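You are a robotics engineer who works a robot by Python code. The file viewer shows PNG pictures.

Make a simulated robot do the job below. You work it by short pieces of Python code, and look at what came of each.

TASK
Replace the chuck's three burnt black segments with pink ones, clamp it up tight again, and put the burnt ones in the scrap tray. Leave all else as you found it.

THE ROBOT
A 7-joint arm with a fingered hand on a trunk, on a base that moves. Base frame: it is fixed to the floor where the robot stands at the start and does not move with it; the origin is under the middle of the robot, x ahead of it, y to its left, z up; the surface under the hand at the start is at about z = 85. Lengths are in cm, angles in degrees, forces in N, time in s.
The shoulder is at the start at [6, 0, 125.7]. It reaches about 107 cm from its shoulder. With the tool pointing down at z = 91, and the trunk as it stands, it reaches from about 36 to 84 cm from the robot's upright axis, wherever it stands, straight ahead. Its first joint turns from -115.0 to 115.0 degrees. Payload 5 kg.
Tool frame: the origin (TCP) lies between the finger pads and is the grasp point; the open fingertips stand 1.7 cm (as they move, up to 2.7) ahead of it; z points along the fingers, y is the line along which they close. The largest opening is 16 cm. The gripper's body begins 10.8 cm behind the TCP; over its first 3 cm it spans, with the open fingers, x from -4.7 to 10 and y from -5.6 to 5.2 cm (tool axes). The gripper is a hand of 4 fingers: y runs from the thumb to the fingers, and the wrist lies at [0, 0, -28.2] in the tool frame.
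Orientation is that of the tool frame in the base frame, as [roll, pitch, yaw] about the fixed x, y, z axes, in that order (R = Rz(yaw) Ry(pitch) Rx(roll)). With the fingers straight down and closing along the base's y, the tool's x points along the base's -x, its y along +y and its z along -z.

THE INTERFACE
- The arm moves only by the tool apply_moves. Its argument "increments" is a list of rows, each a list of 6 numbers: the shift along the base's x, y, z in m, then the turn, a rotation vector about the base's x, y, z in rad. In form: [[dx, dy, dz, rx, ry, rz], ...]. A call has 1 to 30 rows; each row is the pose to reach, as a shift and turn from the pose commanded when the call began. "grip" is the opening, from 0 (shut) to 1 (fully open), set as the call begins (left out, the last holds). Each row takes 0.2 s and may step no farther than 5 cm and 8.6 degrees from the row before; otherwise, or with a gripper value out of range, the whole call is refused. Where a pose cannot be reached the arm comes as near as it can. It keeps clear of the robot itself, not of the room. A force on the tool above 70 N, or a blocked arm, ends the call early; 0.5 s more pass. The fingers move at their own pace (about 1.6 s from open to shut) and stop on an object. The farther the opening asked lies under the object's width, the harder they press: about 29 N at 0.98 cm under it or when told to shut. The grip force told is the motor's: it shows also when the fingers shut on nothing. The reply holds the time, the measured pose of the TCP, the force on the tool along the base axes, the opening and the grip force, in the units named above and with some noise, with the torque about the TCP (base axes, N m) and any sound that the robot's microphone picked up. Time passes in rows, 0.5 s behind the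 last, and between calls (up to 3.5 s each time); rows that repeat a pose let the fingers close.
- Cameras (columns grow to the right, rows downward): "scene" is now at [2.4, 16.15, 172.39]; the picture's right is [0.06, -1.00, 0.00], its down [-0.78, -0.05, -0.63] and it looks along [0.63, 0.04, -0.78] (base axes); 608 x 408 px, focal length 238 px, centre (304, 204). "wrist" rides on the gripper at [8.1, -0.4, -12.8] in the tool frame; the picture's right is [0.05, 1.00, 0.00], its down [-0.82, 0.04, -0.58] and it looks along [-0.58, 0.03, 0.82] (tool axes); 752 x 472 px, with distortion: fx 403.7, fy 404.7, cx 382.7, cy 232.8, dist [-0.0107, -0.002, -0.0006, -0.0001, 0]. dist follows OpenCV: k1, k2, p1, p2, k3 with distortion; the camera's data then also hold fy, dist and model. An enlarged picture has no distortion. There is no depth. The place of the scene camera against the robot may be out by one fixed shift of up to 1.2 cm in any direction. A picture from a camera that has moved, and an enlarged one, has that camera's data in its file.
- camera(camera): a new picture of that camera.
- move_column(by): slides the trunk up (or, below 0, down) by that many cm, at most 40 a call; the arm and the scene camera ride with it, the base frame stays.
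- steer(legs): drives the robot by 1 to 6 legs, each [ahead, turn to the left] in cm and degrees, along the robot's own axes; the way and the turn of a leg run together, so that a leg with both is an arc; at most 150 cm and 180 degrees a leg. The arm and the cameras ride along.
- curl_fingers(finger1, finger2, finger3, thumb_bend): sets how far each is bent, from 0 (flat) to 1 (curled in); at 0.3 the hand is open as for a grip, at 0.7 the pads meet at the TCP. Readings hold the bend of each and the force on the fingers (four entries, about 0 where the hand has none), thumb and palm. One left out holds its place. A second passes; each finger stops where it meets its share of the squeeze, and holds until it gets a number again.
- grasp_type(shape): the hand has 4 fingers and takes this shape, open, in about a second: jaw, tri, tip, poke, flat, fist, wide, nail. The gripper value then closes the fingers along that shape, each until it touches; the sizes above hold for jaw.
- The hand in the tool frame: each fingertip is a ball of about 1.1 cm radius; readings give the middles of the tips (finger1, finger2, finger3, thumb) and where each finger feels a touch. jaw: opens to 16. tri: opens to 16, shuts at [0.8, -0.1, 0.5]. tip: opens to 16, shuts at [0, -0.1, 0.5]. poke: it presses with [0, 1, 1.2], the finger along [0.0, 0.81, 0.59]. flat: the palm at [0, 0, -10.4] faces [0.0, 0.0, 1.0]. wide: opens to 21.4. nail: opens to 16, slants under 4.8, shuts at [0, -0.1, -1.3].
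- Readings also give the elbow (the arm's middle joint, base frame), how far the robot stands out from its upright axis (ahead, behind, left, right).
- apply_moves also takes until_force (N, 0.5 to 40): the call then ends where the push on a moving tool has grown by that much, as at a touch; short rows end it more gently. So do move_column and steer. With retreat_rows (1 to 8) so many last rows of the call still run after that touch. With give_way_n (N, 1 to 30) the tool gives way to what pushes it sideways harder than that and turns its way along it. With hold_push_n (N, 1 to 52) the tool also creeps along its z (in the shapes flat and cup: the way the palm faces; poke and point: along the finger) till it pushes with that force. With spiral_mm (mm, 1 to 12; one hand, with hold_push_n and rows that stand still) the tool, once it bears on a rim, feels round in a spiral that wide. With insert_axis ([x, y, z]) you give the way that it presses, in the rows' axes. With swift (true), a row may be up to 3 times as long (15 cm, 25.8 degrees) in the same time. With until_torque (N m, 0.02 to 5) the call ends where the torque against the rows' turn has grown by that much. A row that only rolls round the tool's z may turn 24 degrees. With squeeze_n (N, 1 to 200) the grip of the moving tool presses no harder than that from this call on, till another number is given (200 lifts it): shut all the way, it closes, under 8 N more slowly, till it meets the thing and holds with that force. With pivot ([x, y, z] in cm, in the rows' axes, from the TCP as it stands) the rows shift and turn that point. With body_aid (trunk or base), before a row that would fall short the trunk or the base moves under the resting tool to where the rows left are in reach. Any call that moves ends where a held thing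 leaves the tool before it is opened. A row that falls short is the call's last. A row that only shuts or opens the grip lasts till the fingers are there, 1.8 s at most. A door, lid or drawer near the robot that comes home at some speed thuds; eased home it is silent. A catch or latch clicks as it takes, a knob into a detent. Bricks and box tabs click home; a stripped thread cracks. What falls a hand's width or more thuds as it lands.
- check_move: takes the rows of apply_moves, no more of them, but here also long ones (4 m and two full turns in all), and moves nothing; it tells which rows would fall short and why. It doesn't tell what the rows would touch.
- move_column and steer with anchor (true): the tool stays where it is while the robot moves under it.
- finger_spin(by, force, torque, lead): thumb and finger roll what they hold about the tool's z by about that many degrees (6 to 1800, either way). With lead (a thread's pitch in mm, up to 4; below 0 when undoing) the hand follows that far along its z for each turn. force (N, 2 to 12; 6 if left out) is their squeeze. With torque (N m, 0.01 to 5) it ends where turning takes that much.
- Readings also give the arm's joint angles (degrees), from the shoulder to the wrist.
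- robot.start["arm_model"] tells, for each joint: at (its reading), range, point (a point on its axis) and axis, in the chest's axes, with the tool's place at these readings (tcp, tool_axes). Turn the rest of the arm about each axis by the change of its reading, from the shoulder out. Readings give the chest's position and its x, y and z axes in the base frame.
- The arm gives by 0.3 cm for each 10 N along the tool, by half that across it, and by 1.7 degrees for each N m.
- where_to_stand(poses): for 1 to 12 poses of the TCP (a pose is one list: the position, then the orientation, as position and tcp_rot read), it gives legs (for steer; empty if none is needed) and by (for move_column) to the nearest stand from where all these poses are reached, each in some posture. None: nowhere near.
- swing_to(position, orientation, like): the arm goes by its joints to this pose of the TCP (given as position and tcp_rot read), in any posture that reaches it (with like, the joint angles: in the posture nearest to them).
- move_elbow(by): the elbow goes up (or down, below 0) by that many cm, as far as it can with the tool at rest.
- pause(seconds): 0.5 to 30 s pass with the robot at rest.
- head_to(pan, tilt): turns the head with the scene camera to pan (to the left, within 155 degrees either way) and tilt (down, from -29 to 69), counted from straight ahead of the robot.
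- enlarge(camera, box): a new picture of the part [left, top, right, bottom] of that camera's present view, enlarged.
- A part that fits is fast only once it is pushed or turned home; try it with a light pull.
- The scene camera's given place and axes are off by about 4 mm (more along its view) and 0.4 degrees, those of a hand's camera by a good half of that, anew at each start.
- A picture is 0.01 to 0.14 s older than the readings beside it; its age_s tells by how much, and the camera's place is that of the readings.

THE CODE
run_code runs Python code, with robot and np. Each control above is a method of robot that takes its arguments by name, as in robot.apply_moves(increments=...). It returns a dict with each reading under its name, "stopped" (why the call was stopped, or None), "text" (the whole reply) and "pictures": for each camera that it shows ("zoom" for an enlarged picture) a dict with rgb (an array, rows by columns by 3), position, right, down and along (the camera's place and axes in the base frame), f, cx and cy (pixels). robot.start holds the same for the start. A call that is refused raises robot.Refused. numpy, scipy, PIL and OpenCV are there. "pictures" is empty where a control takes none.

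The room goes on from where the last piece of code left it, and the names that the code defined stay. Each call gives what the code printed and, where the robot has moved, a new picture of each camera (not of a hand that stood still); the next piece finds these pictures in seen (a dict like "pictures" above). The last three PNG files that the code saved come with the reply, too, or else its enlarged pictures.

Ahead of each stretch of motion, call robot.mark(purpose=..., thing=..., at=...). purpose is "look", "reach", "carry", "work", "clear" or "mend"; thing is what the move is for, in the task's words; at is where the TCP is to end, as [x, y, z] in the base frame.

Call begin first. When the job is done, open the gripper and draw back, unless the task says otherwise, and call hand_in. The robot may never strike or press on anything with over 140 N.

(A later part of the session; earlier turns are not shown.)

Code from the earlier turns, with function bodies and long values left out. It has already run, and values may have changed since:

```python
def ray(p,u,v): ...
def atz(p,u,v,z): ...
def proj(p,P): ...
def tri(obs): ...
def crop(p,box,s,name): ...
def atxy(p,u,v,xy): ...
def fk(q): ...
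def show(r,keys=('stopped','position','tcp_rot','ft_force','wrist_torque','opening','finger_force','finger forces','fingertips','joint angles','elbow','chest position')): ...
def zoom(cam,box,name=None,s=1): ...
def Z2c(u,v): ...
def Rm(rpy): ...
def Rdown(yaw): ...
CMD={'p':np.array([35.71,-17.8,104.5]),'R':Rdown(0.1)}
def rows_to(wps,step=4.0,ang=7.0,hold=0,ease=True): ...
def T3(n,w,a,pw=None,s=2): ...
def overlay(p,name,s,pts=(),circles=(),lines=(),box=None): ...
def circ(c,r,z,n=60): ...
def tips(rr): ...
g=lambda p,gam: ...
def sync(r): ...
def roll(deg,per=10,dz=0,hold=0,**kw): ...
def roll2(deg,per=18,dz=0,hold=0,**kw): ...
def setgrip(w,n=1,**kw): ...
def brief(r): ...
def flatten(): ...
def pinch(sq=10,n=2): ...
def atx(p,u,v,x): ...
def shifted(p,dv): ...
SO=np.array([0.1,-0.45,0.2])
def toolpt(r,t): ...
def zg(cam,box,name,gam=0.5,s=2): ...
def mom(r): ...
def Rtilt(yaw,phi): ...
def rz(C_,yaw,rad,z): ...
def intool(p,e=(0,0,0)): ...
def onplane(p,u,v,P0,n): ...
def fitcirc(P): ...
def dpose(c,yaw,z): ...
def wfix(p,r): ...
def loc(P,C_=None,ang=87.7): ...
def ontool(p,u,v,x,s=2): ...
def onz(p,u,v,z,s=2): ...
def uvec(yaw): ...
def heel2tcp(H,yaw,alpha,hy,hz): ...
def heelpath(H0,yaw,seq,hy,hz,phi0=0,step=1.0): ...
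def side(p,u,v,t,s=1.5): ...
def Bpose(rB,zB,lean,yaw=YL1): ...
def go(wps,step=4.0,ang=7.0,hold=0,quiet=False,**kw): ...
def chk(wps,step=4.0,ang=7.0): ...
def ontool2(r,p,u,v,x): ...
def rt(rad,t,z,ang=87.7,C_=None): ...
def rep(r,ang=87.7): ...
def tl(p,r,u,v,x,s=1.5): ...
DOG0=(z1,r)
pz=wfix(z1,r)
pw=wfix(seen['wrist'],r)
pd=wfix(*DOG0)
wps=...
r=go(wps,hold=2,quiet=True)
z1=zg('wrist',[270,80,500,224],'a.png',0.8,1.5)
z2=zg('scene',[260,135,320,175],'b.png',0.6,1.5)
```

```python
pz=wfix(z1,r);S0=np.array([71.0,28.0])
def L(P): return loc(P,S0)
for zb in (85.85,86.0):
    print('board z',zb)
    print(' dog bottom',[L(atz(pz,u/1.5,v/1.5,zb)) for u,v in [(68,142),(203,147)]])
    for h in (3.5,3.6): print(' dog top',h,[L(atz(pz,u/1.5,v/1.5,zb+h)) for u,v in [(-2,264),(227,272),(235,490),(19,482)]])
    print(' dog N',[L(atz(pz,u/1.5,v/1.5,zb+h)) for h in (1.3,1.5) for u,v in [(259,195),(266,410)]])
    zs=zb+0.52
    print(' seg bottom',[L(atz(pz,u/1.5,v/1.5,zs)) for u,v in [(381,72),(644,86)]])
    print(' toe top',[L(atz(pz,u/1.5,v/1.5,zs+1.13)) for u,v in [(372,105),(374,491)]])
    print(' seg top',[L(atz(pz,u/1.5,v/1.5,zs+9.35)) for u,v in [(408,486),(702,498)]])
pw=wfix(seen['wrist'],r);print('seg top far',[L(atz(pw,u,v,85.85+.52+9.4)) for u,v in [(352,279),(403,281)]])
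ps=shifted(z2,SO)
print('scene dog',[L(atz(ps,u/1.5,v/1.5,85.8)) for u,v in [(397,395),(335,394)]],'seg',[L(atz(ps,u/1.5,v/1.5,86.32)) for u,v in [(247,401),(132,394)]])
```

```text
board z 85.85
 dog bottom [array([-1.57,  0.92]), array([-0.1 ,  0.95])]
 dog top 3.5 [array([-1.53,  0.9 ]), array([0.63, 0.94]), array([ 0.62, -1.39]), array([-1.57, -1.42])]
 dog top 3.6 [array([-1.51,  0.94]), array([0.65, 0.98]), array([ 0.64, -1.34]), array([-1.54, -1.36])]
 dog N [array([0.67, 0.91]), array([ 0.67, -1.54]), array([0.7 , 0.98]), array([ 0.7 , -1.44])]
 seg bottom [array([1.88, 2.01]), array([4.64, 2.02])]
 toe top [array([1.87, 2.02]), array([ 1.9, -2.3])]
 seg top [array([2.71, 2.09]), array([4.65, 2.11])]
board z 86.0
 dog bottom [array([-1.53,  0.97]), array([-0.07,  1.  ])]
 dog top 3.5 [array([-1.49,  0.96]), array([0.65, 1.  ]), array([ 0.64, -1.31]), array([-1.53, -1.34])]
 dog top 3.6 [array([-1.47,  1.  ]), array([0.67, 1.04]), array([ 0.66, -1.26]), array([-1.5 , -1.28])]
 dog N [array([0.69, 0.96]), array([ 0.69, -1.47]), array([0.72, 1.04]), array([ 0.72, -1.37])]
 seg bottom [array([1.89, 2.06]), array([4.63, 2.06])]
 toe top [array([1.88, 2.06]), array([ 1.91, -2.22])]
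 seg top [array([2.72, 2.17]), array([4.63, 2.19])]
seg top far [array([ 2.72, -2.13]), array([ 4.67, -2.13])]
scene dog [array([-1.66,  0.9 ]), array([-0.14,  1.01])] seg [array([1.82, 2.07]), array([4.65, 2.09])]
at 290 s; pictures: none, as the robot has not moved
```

```python
u_=uvec(-2.3);tv=np.array([-u_[1],u_[0],0])
P0=CMD['p'].copy()
robot.mark(purpose='carry',thing='pink spare segment 1 to the dog',at=[float(x) for x in P0-u_*1.88-tv*0.12+[0,0,-0.5]])
P1=P0-u_*0.8-tv*0.12+[0,0,-0.2]
r=go([(P1,None,0.4),(P1+[0,0,-0.7],None,0.12)],until_force=1.6,quiet=True); brief(r)
z1=zg('wrist',[270,80,500,224],'a.png',0.8,1.5)
z2=zg('scene',[260,135,320,175],'b.png',0.6,1.5)
```

```text
{'stopped': "stopped in row 9: the force on the tool changed by as much as was asked; the commanded pose now lies on the row's line, as far along as the tool got", 'position': [71.11, 31.13, 93.82], 'tcp_rot': [179.9, -0.1, 177.8], 'ft_force': [-0.8, -0.4, -1.8], 'wrist_torque': [0.01, -0.03, 0.02], 'opening': 1.53, 'finger forces': [0.1, 15.8, 0.0, 0.1, 16.0, 0.0], 'bend': [0.27, 0.68, 0.27, 0.65], 'touch': [None, [0.0, 0.76, 0.64], None, [0.09, -1.19, 0.29]]} j7 -94.2 []
at 292 s; pictures: scene, wrist, a.png, b.png
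```

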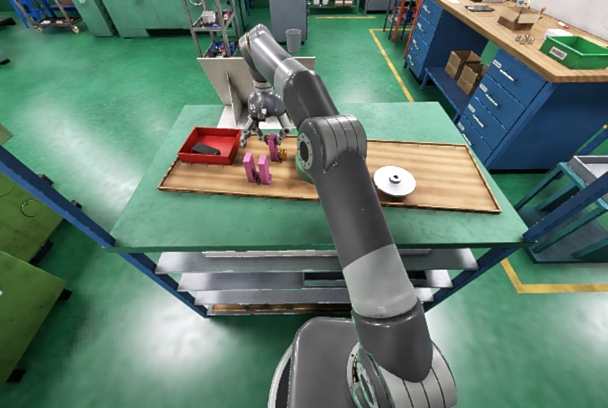

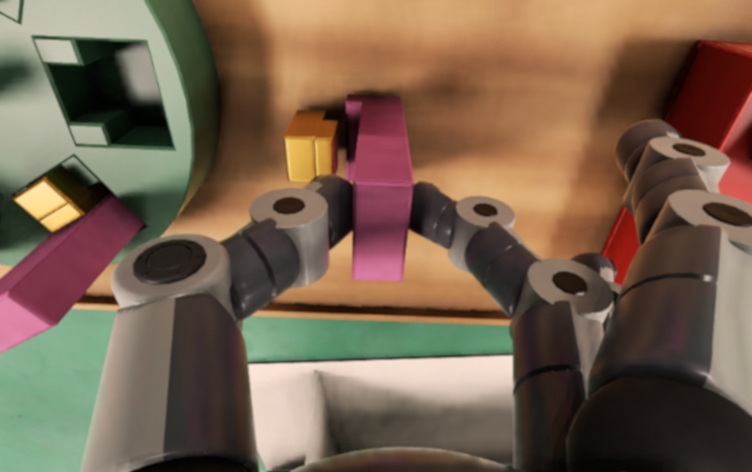

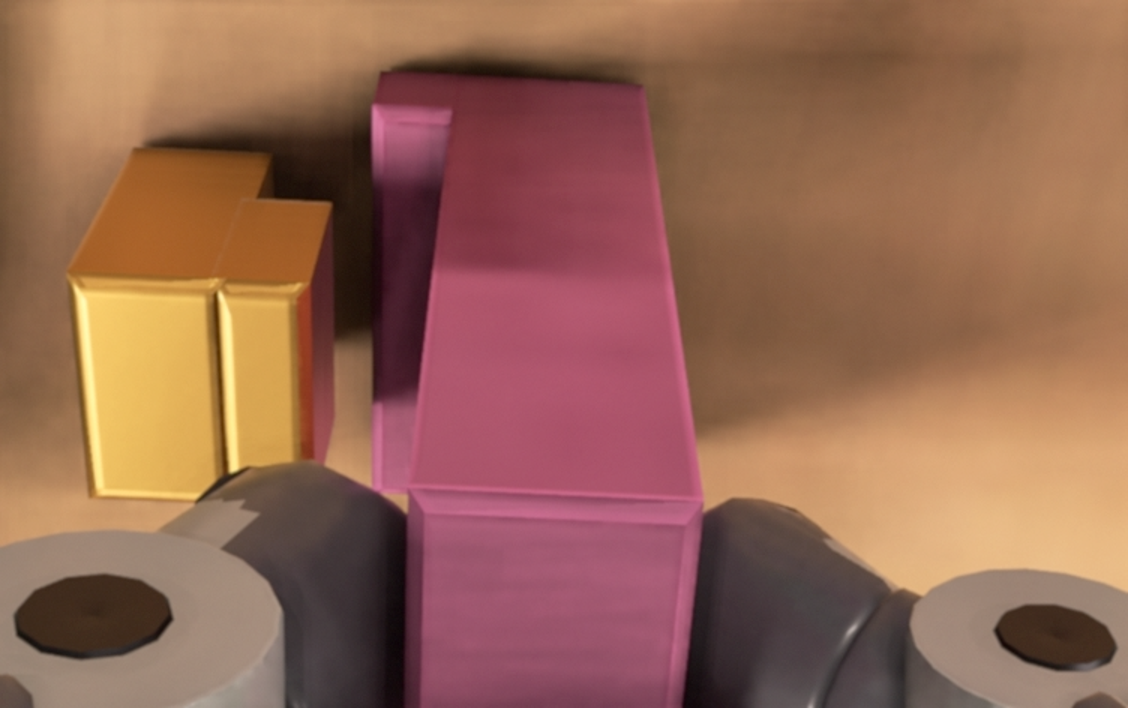

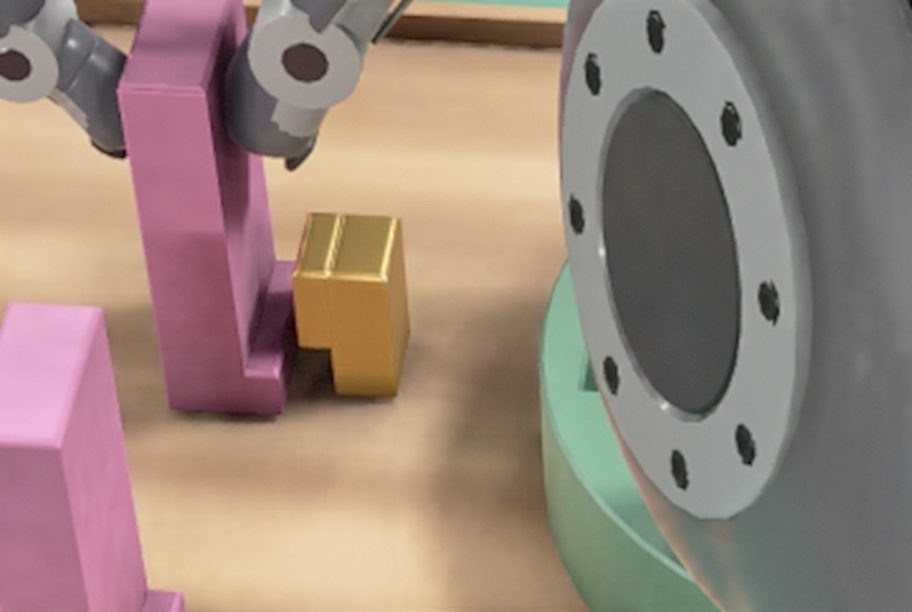

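```python
pz=wfix(z1,r)
print(' dog bottom',[L(atz(pz,u/1.5,v/1.5,85.8)) for u,v in [(136,148),(271,153)]])
print(' seg bottom',[L(atz(pz,u/1.5,v/1.5,85.88)) for u,v in [(381,72),(643,85)]])
ps=shifted(z2,SO)
print('scene dog',[L(atz(ps,u/1.5,v/1.5,85.8)) for u,v in [(397,395),(335,394)]],'seg',[L(atz(ps,u/1.5,v/1.5,85.88)) for u,v in [(280,414),(170,408)]])
P0=CMD['p'].copy()
r=go([(P0+[0,0,-0.1],None),(P0-u_*1.05+[0,0,-0.1],None,0.15)],hold=2,quiet=True); brief(r)
z1=zg('wrist',[270,80,500,224],'a.png',0.8,1.5)
z2=zg('scene',[260,135,320,175],'b.png',0.6,1.5)
```

```text
dog bottom [array([-1.38,  1.1 ]), array([0.05, 1.12])]
 seg bottom [array([1.23, 2.06]), array([3.96, 2.07])]
scene dog [array([-1.66,  0.89]), array([-0.14,  1.  ])] seg [array([1.06, 1.95]), array([3.77, 2.  ])]
{'stopped': None, 'position': [71.22, 29.97, 93.78], 'tcp_rot': [179.8, -0.1, 177.8], 'mean force': [-0.56, 1.0, 1.06], 'ft_force': [0.6, 0.7, 0.0], 'wrist_torque': [0.05, 0.02, 0.0], 'opening': 1.54, 'finger forces': [0.1, 16.6, 0.1, 0.0, 15.8, 0.0], 'bend': [0.27, 0.68, 0.27, 0.65], 'touch': [None, [-0.04, 0.81, 0.55], None, [0.0, -1.19, 0.33]]} j7 -94.0 []
at 294 s; pictures: scene, wrist, a.png, b.png
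```

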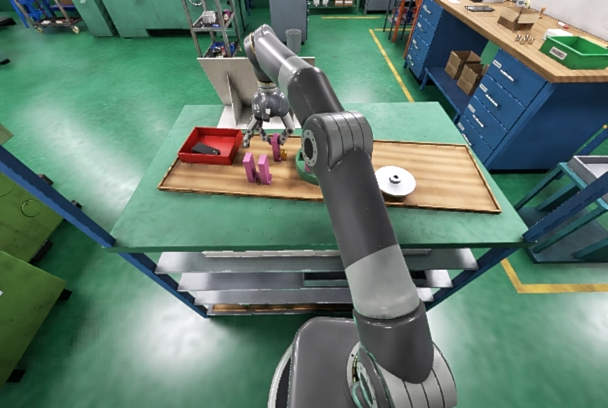

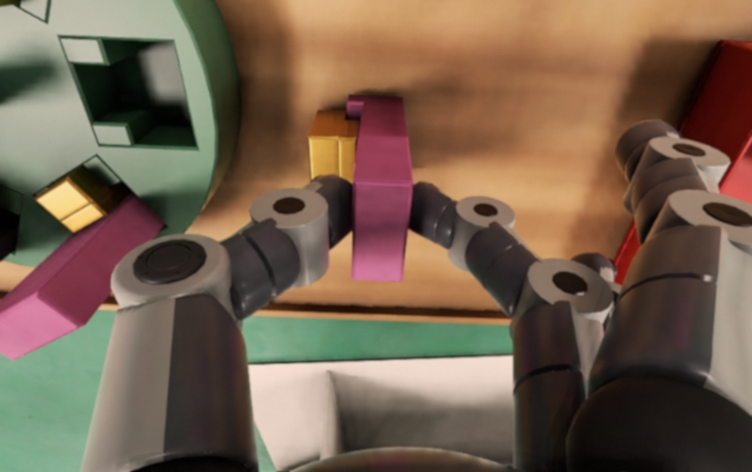

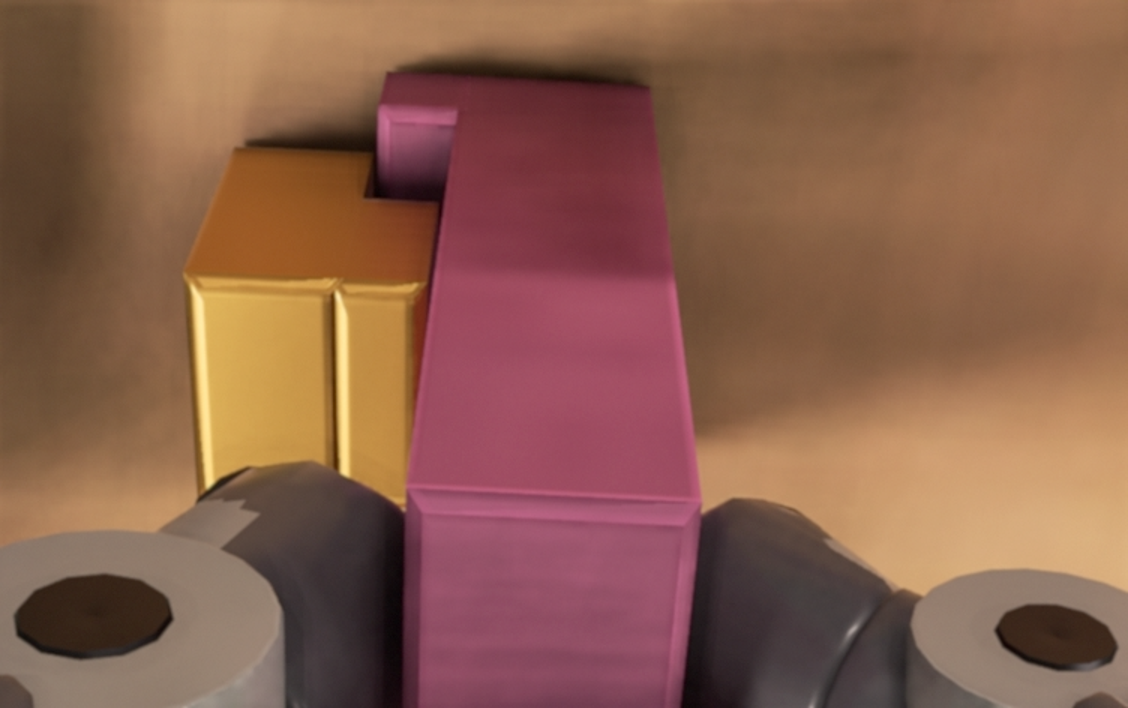

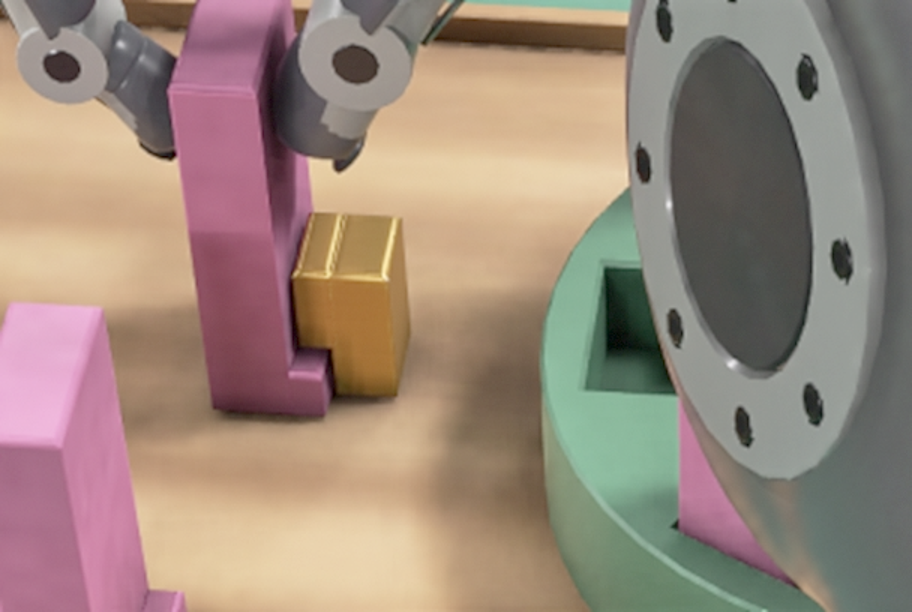

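```python
robot.mark(purpose='reach',thing='pink segment 1 together with its dog',at=[71.15,30.45,89.3])
P0=CMD['p'].copy()
r=robot.curl_fingers(finger2=0.66,thumb_bend=0.50); 
r=robot.pause(seconds=0.5); print(r['fingertips'],r['bend'],r['finger forces'],r['position'])
z1=zg('wrist',[270,80,500,224],'a.png',0.8,1.5)
pz=wfix(z1,r)
print(L(np.array(r['position'])))
```

```text
[[2.99, 9.49, 0.4], [0.04, 1.97, 0.64], [-2.98, 9.36, 0.43], [0.01, -5.25, 0.44]] [0.27, 0.66, 0.27, 0.5] [0.0, 0.0, 0.0, 0.1, 0.0, 0.0] [71.11, 30.02, 93.66]
[ 2.02 -0.03]
at 296 s; pictures: scene, wrist, a.png
```

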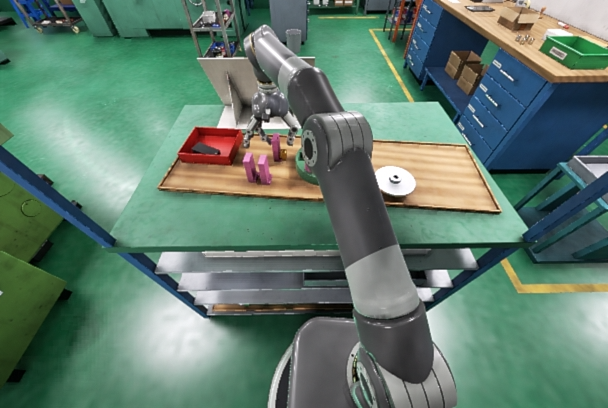

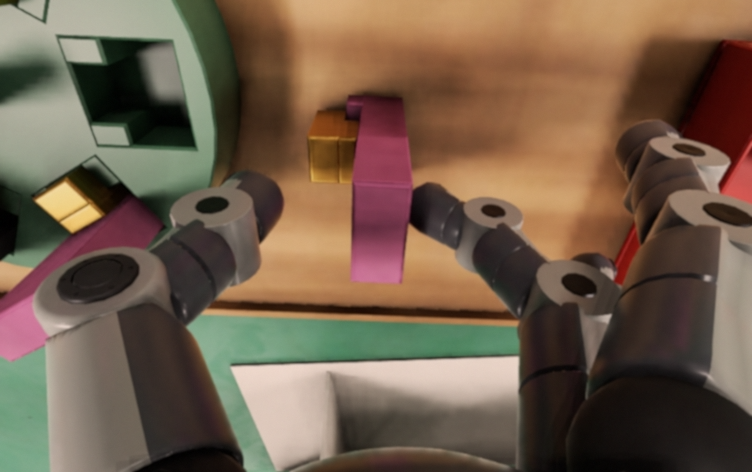

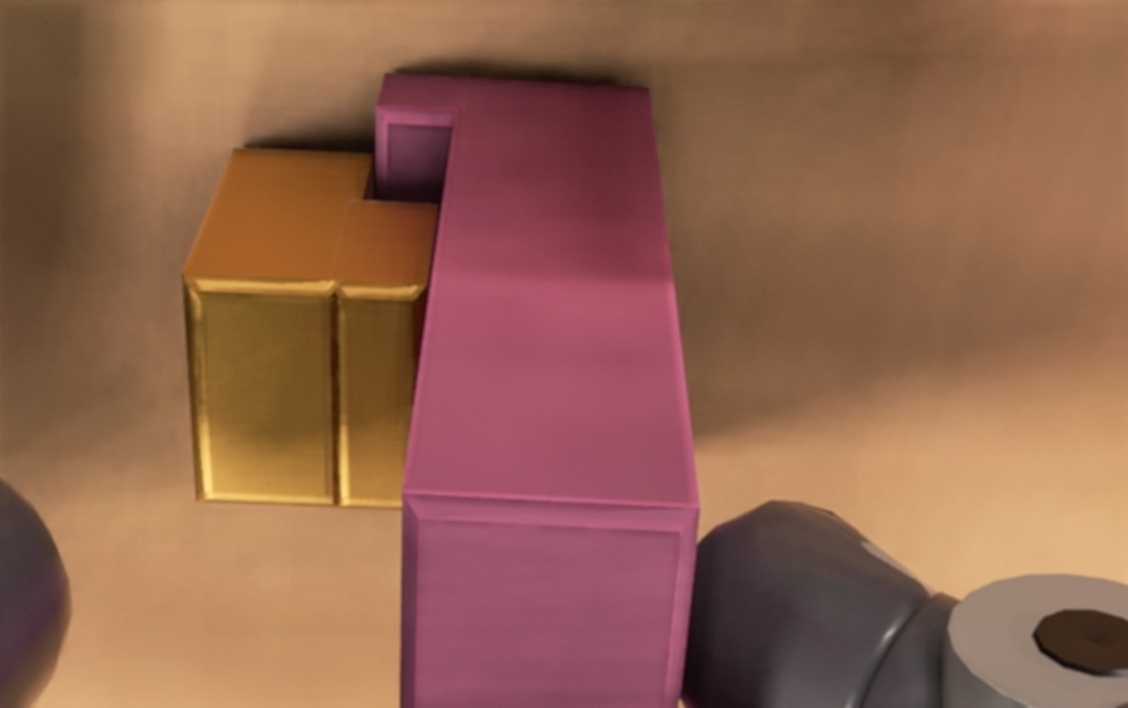

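```python
print({n:tuple(tl(z1,r,u,v,x)) for n,(u,v,x) in dict(dog_bi=(234,149,1.15),dog_ti=(182,277,1.15),seg_heel=(649,88,2.12),seg_top=(699,506,2.12)).items()})
P0=CMD['p'].copy()
P1=P0+u_*0.35; P1[2]=89.35
r=go([(P0+u_*0.35+[0,0,-0.6],None,0.7),(P1,None,1.2)],hold=1,quiet=True); brief(r)
z1=zg('wrist',[210,90,490,266],'b.png',0.8,1.2)
r=setgrip(0,n=2,squeeze_n=22); brief(r); print(r['fingertips'])
z1=zg('wrist',[210,90,490,266],'a.png',0.8,1.5)
```

```text
{'dog_bi': (np.float64(1.15), np.float64(-3.45), np.float64(7.69)), 'dog_ti': (np.float64(1.15), np.float64(-3.45), np.float64(4.17)), 'seg_heel': (np.float64(2.12), np.float64(0.81), np.float64(7.32)), 'seg_top': (np.float64(2.12), np.float64(0.78), np.float64(-1.57))}
{'stopped': None, 'position': [71.16, 30.35, 89.47], 'tcp_rot': [179.9, -0.1, 177.8], 'ft_force': [-0.1, -0.5, -0.2], 'wrist_torque': [0.0, -0.01, 0.0], 'opening': 13.55, 'finger forces': [0.0, 0.0, 0.1, 0.0, 0.1, 0.0], 'bend': [0.27, 0.66, 0.27, 0.5]} j7 -89.2 []
{'stopped': None, 'position': [71.16, 30.36, 89.48], 'tcp_rot': [179.8, -0.1, 177.8], 'mean force': [-0.15, -0.16, 0.07], 'ft_force': [0.0, 0.1, -0.2], 'wrist_torque': [-0.02, 0.02, -0.01], 'opening': 3.99, 'finger forces': [0.0, 2.3, 0.0, 0.1, 2.5, 0.0], 'bend': [0.01, 0.68, 0.02, 0.52], 'touch': [None, [0.07, 0.51, 0.61], None, [-0.03, -3.84, 0.4]]} j7 -89.2 []
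[[2.99, 12.41, -1.36], [0.0, 1.42, 0.59], [-3.05, 12.44, -1.45], [-0.03, -4.89, 0.36]]
at 298 s; pictures: scene, wrist, b.png, a.png
```

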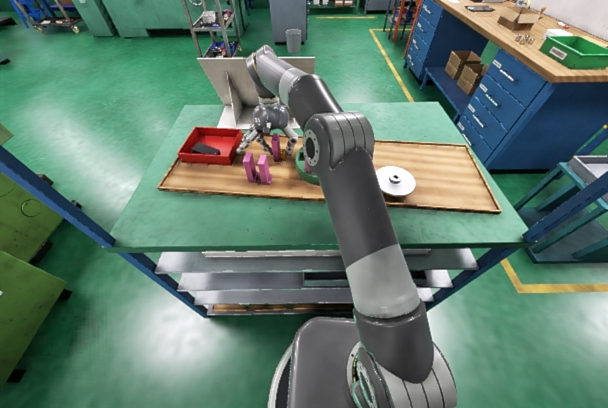

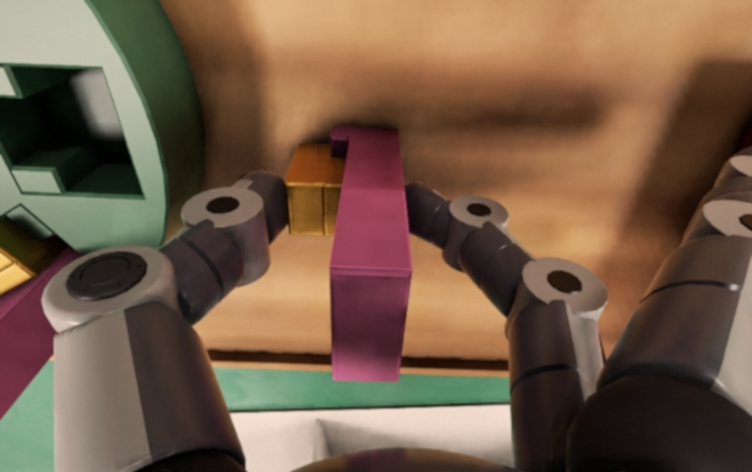

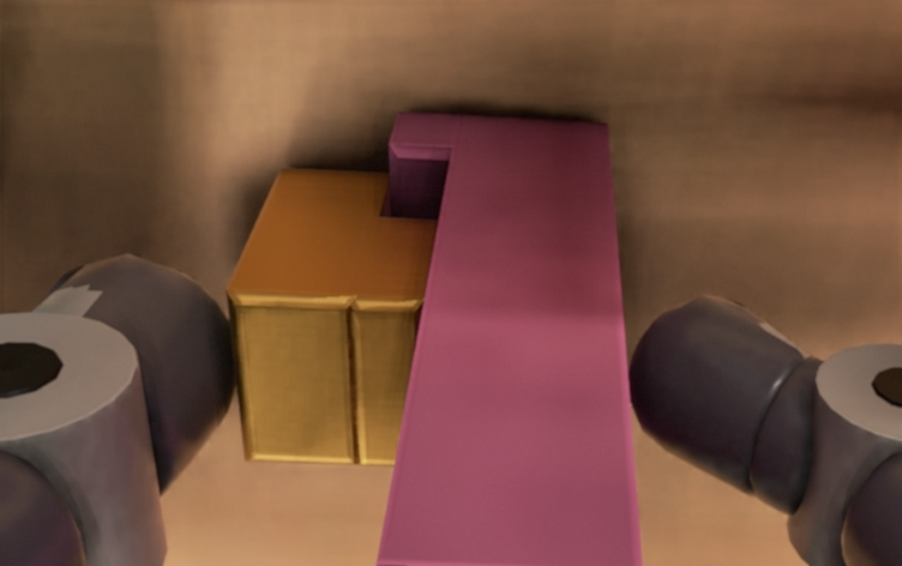

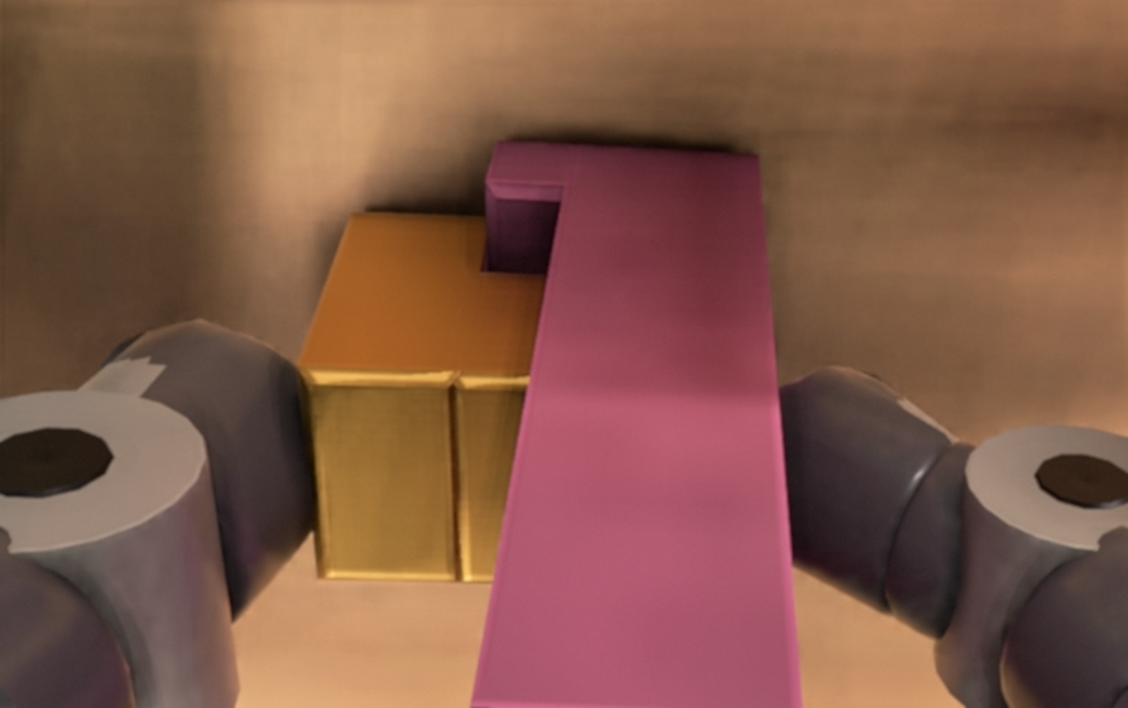

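```python
r=robot.pause(seconds=1.0); brief(r); print(r['fingertips'])
z1=zg('wrist',[210,90,490,266],'a.png',0.8,1.5)
z2=zg('scene',[255,130,315,170],'b.png',0.6,1.5)
```

```text
{'stopped': None, 'position': [71.17, 30.35, 89.42], 'tcp_rot': [179.8, -0.1, 177.8], 'mean force': [-0.26, -0.5, -1.47], 'ft_force': [-0.4, -1.3, -0.3], 'wrist_torque': [0.05, 0.02, 0.02], 'opening': 3.74, 'finger forces': [0.0, 19.8, 0.0, 0.1, 20.4, 0.0], 'bend': [0.27, 0.69, 0.27, 0.53], 'touch': [None, [-0.01, 0.52, 0.61], None, [0.04, -3.67, 0.44]]} j7 -89.1 []
[[3.01, 9.48, 0.43], [-0.01, 1.23, 0.57], [-3.01, 9.43, 0.52], [0.02, -4.68, 0.43]]
at 302 s; pictures: scene, wrist, a.png, b.png
```

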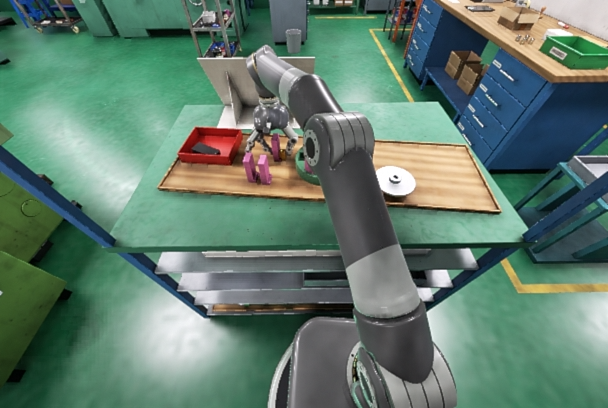

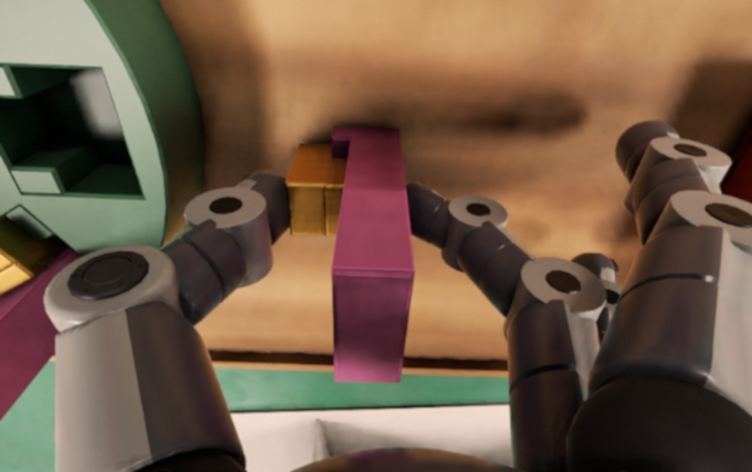

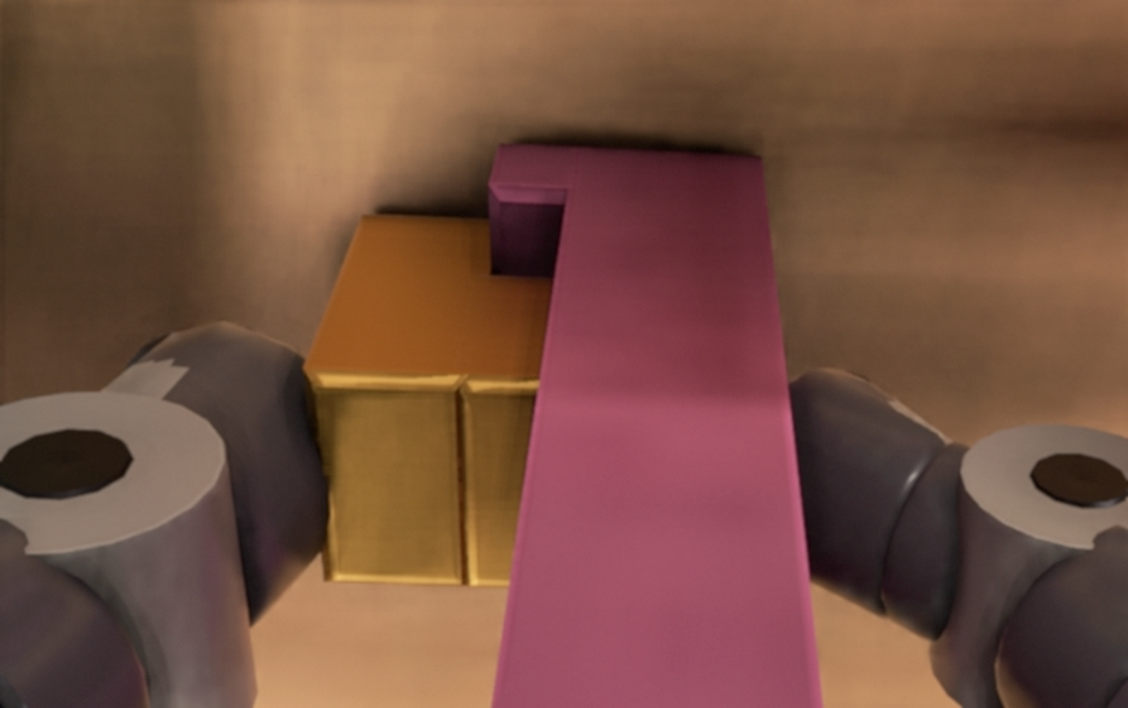

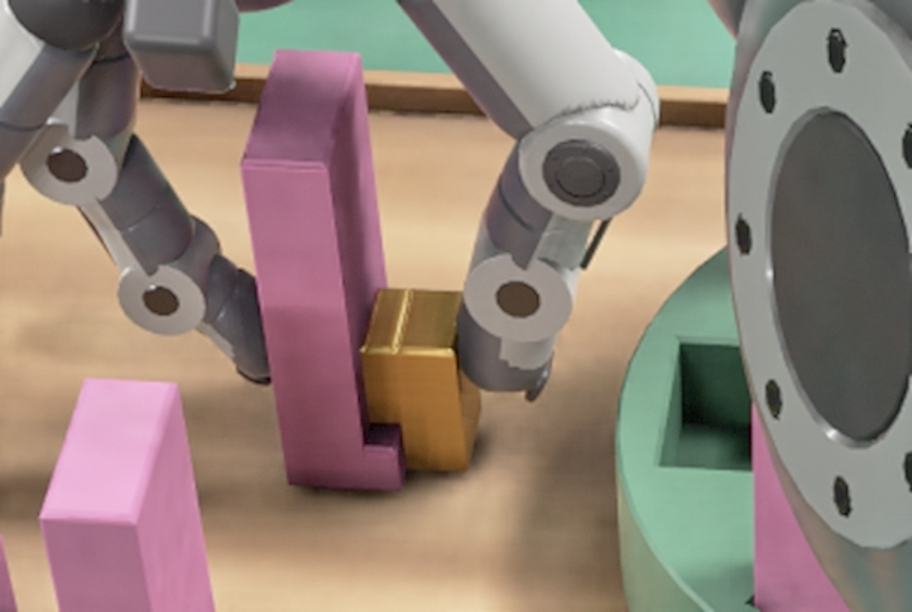

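```python
robot.mark(purpose='carry',thing='pink segment 1 with its dog into the left pocket',at=[float(x) for x in rt(8.29,-0.05,91.6)])
P0=CMD['p'].copy()
r=go([(P0+[0,0,1.0],None,0.5),([70.6,28.8,94.3],None,1.5),([68.9,24,95.0],None,2),(rt(8.3,-0.05,94.3),None,1.5)],hold=2,quiet=True); rep(r)
z1=zg('wrist',[250,80,470,218],'a.png',0.6,1.5)
z2=zg('scene',[280,130,340,170],'b.png',0.6,1.5)
```

```text
TCP [ 8.25 -0.19] 94.04 [179.8, -0.1, 177.8] stopped False F [-0.28, -0.46, -3.77] T [0.06, -0.04, -0.03] ff [0.1, 20.3, 0.1, 0.0, 20.3, 0.1] open 3.74
   f2 [-0.01, 1.23, 0.57] [ 9.49 -0.2 ] 93.47  touch [ 8.89 -0.14] 93.44 d=[-0.08 -0.6  -0.03]
   th [0.02, -4.68, 0.43] [ 3.58 -0.18] 93.59  touch [ 4.62 -0.24] 93.68 d=[0.11 1.04 0.08]
at 306 s; pictures: scene, wrist, a.png, b.png
```

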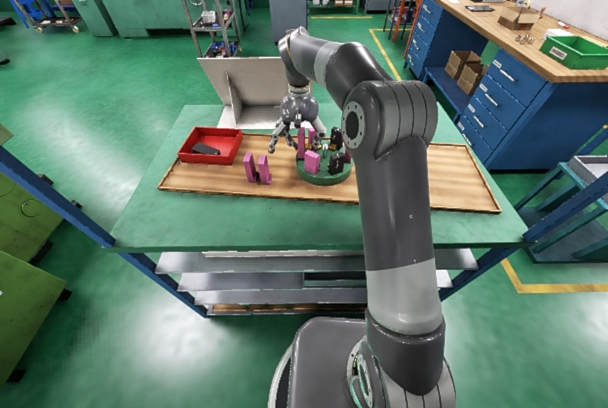

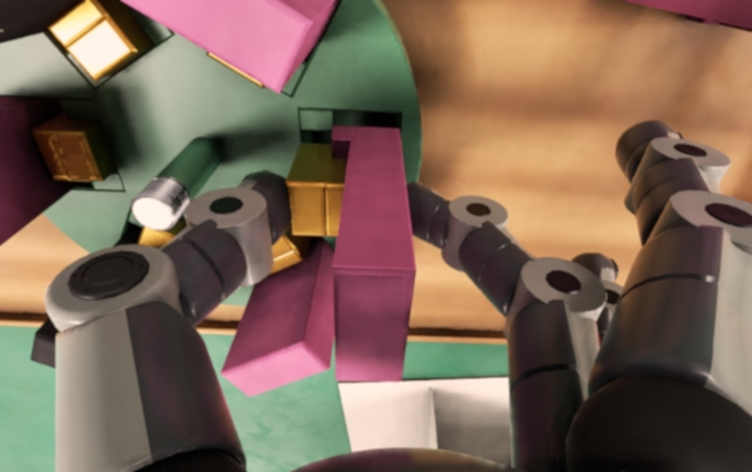

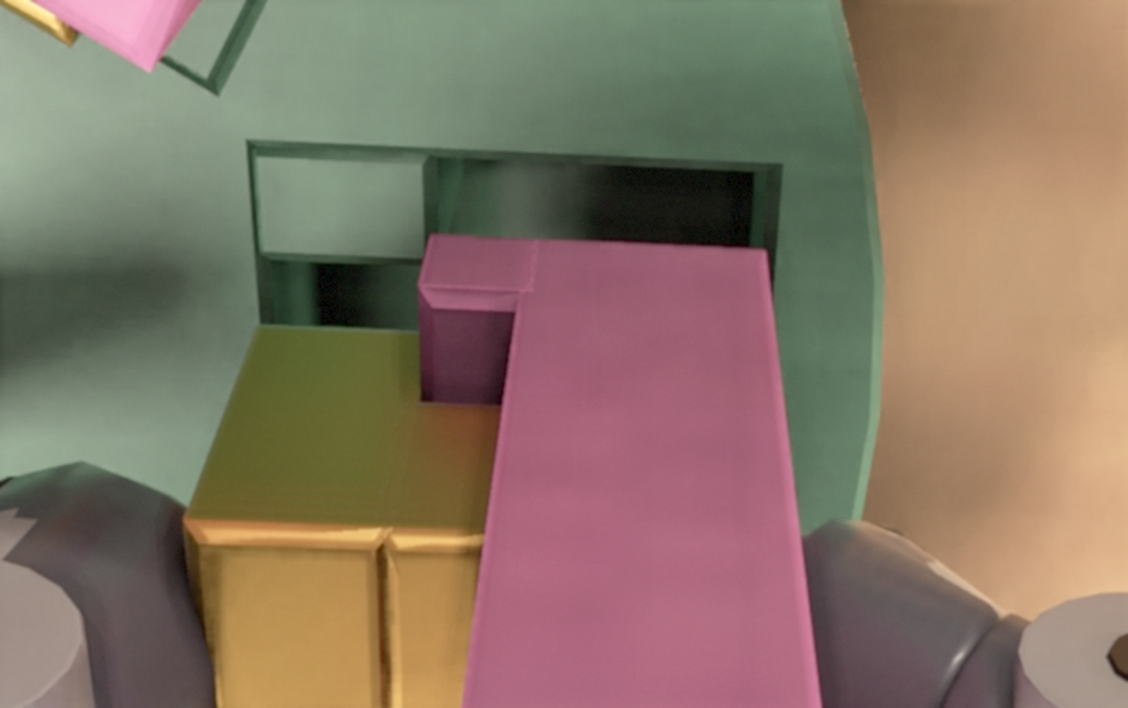

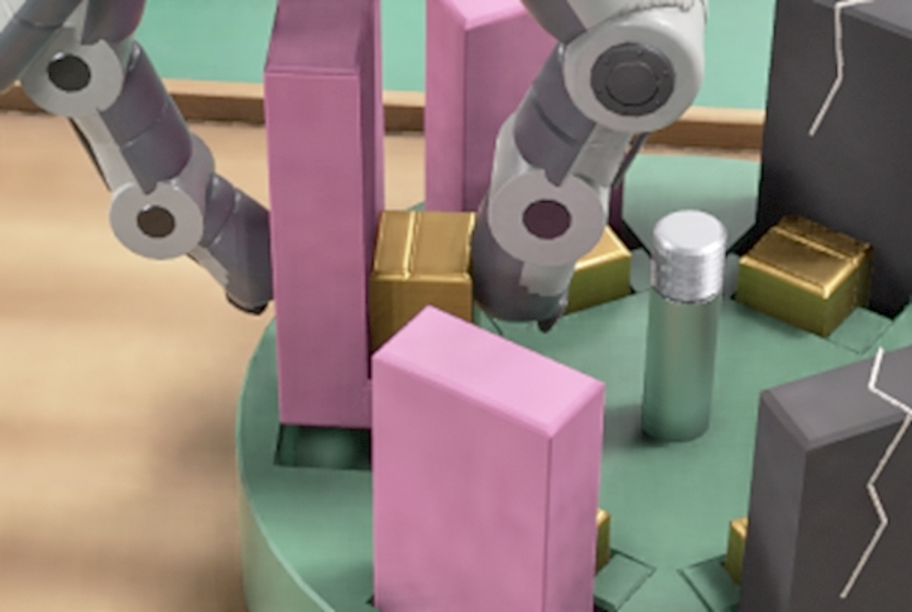

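```python
pz=wfix(z1,r);ps=shifted(z2,SO)
z0=89.8
print('pocket w',[loc(atz(pz,u/1.5,v/1.5,z0)) for u,v in [(246,140),(783,163)]],'slot',[loc(atz(pz,u/1.5,v/1.5,z0-0.1)) for u,v in [(268,262),(420,266)]])
print('pocket s',[loc(atz(ps,u/1.5,v/1.5,z0)) for u,v in [(274,466),(372,469)]])
for h in (0.5,0.7,0.9,1.1):
    print(h,'w seg',[loc(atz(pz,u/1.5,v/1.5,z0+h)) for u,v in [(430,235),(767,250)]],'dog',[loc(atz(pz,u/1.5,v/1.5,z0+h)) for u,v in [(259,324),(419,330)]],'s',[loc(atz(ps,u/1.5,v/1.5,z0+h)) for u,v in [(280,424),(372,428)]])
```

```text
pocket w [array([4.46, 2.26]), array([9. , 2.3])] slot [array([4.57, 1.16]), array([5.9 , 1.19])]
pocket s [array([8.84, 2.31]), array([6.6 , 2.19])]
0.5 w seg [array([6.05, 1.7 ]), array([8.89, 1.72])] dog [array([4.56, 0.83]), array([5.94, 0.85])] s [array([8.8 , 1.43]), array([6.68, 1.36])]
0.7 w seg [array([6.07, 1.78]), array([8.87, 1.79])] dog [array([4.6 , 0.92]), array([5.96, 0.93])] s [array([8.77, 1.66]), array([6.66, 1.59])]
0.9 w seg [array([6.09, 1.85]), array([8.86, 1.87])] dog [array([4.64, 1.  ]), array([5.98, 1.02])] s [array([8.74, 1.9 ]), array([6.64, 1.83])]
1.1 w seg [array([6.11, 1.93]), array([8.85, 1.94])] dog [array([4.68, 1.09]), array([6.01, 1.1 ])] s [array([8.7 , 2.13]), array([6.61, 2.06])]
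at 306 s; pictures: none, as the robot has not moved
```

```python
P0=CMD['p'].copy(); P1=P0+tv*0.2-u_*0.03
r=go([(P1+[0,0,-0.45],None,0.3),(P1+[0,0,-1.3],None,0.15),(P1+[0,0,-2.6],None,0.3)],until_force=5,quiet=True); rep(r); print(r['stopped'])
z1=zg('wrist',[250,80,470,218],'a.png',0.6,1.5)
z2=zg('scene',[280,130,340,170],'b.png',0.6,1.5)
```

```text
TCP [8.16 0.17] 93.01 [179.9, -0.2, 178.0] stopped True F [-2.0, -0.4, 1.3] T [0.05, -0.01, 0.04] ff [0.1, 21.4, 0.0, 0.0, 21.6, 0.0] open 3.67
   f2 [-0.01, 1.23, 0.57] [9.39 0.17] 92.44  touch [8.73 0.18] 92.39 d=[-0.04 -0.66 -0.05]
   th [-0.02, -4.56, 0.35] [3.6  0.12] 92.65  touch [4.41 0.12] 92.61 d=[ 0.04  0.81 -0.04]
stopped in row 11: the force on the tool changed by as much as was asked; the commanded pose now lies on the row's line, as far along as the tool got
at 311 s; pictures: scene, wrist, a.png, b.png
```

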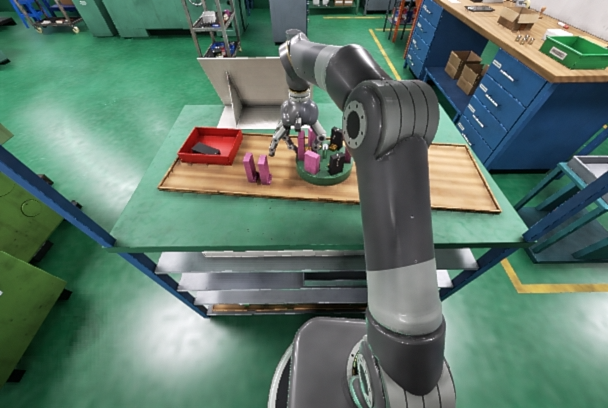

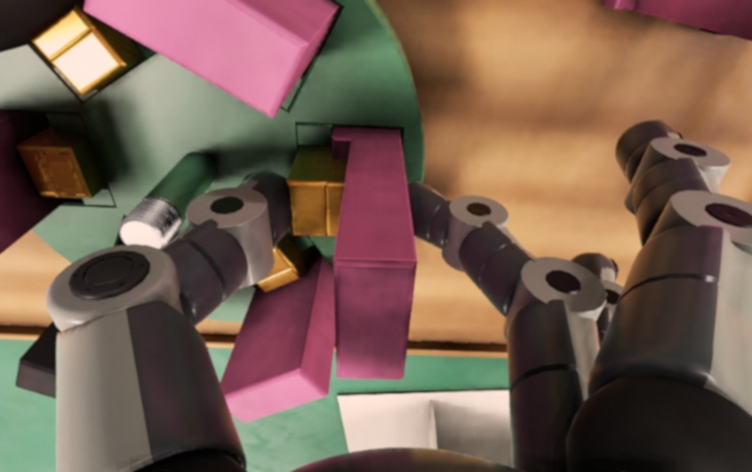

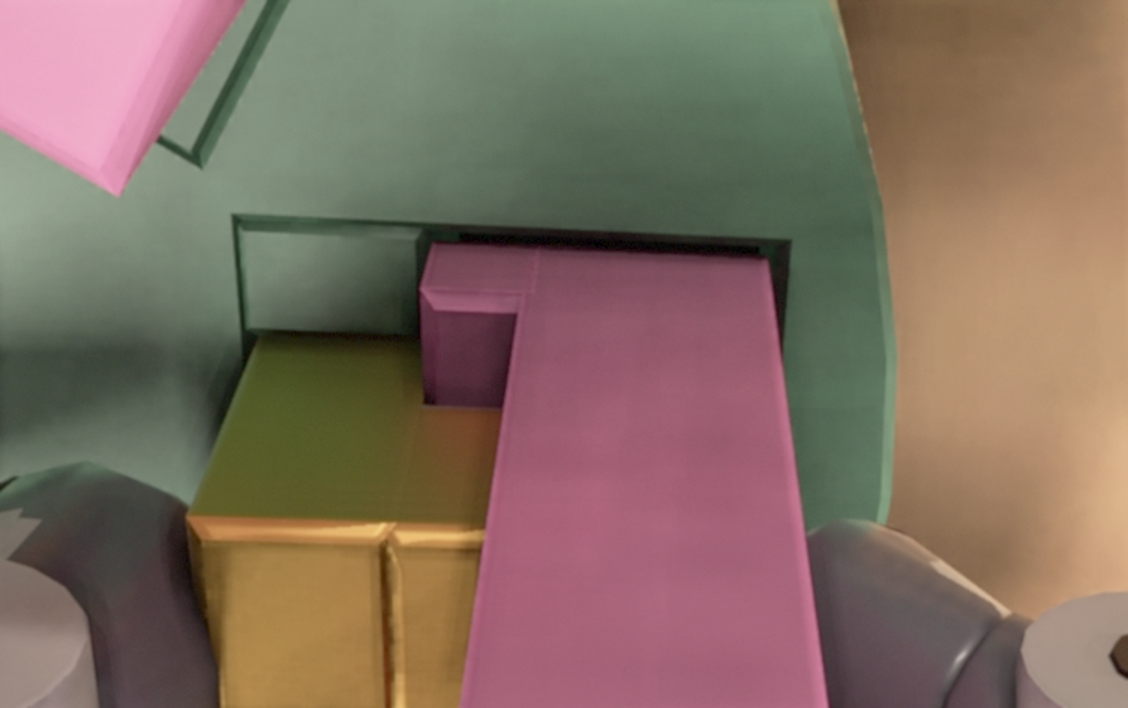

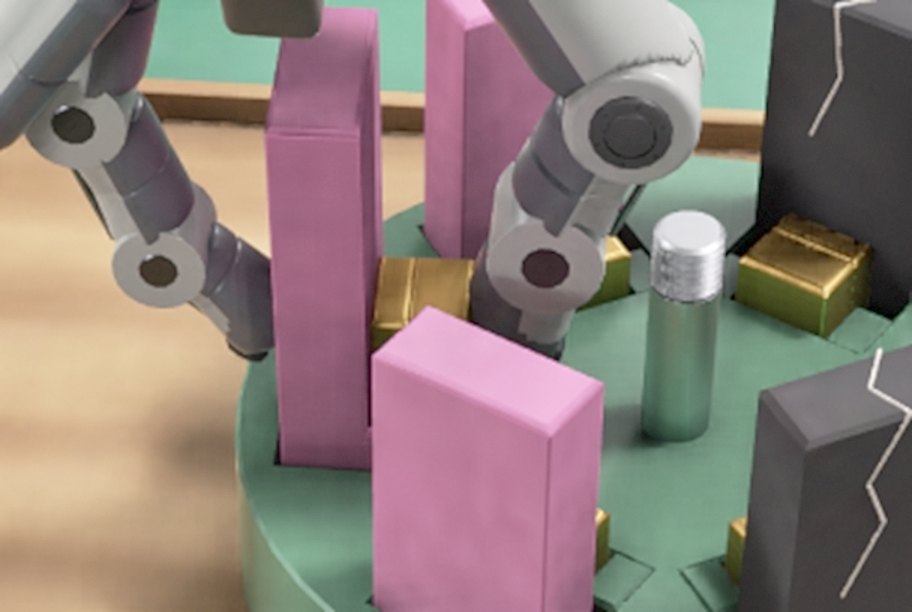

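```python
P0=CMD['p'].copy()
r=go([(P0+[0,0,-0.6],None,0.1),(P0+[0,0,-1.4],None,0.2)],until_force=6,quiet=True,squeeze_n=16); rep(r); print(r['stopped'])
z1=zg('wrist',[250,80,470,218],'a.png',0.6,1.5)
z2=zg('scene',[280,130,340,170],'b.png',0.6,1.5)
```

```text
TCP [8.19 0.12] 93.02 [179.9, -0.1, 177.8] stopped True F [-3.6, -1.6, 2.0] T [0.07, -0.05, 0.07] ff [0.0, 16.6, 0.0, 0.0, 17.6, 0.0] open 3.69
   f2 [-0.01, 1.23, 0.57] [9.42 0.11] 92.45  touch [8.74 0.09] 92.39 d=[-0.01 -0.68 -0.06]
   th [0.0, -4.77, 0.47] [3.42 0.11] 92.54  touch [4.43 0.13] 92.54 d=[0.02 1.01 0.  ]
stopped in row 4: the force on the tool changed by as much as was asked; the commanded pose now lies on the row's line, as far along as the tool got
at 315 s; pictures: scene, wrist, a.png, b.png
```

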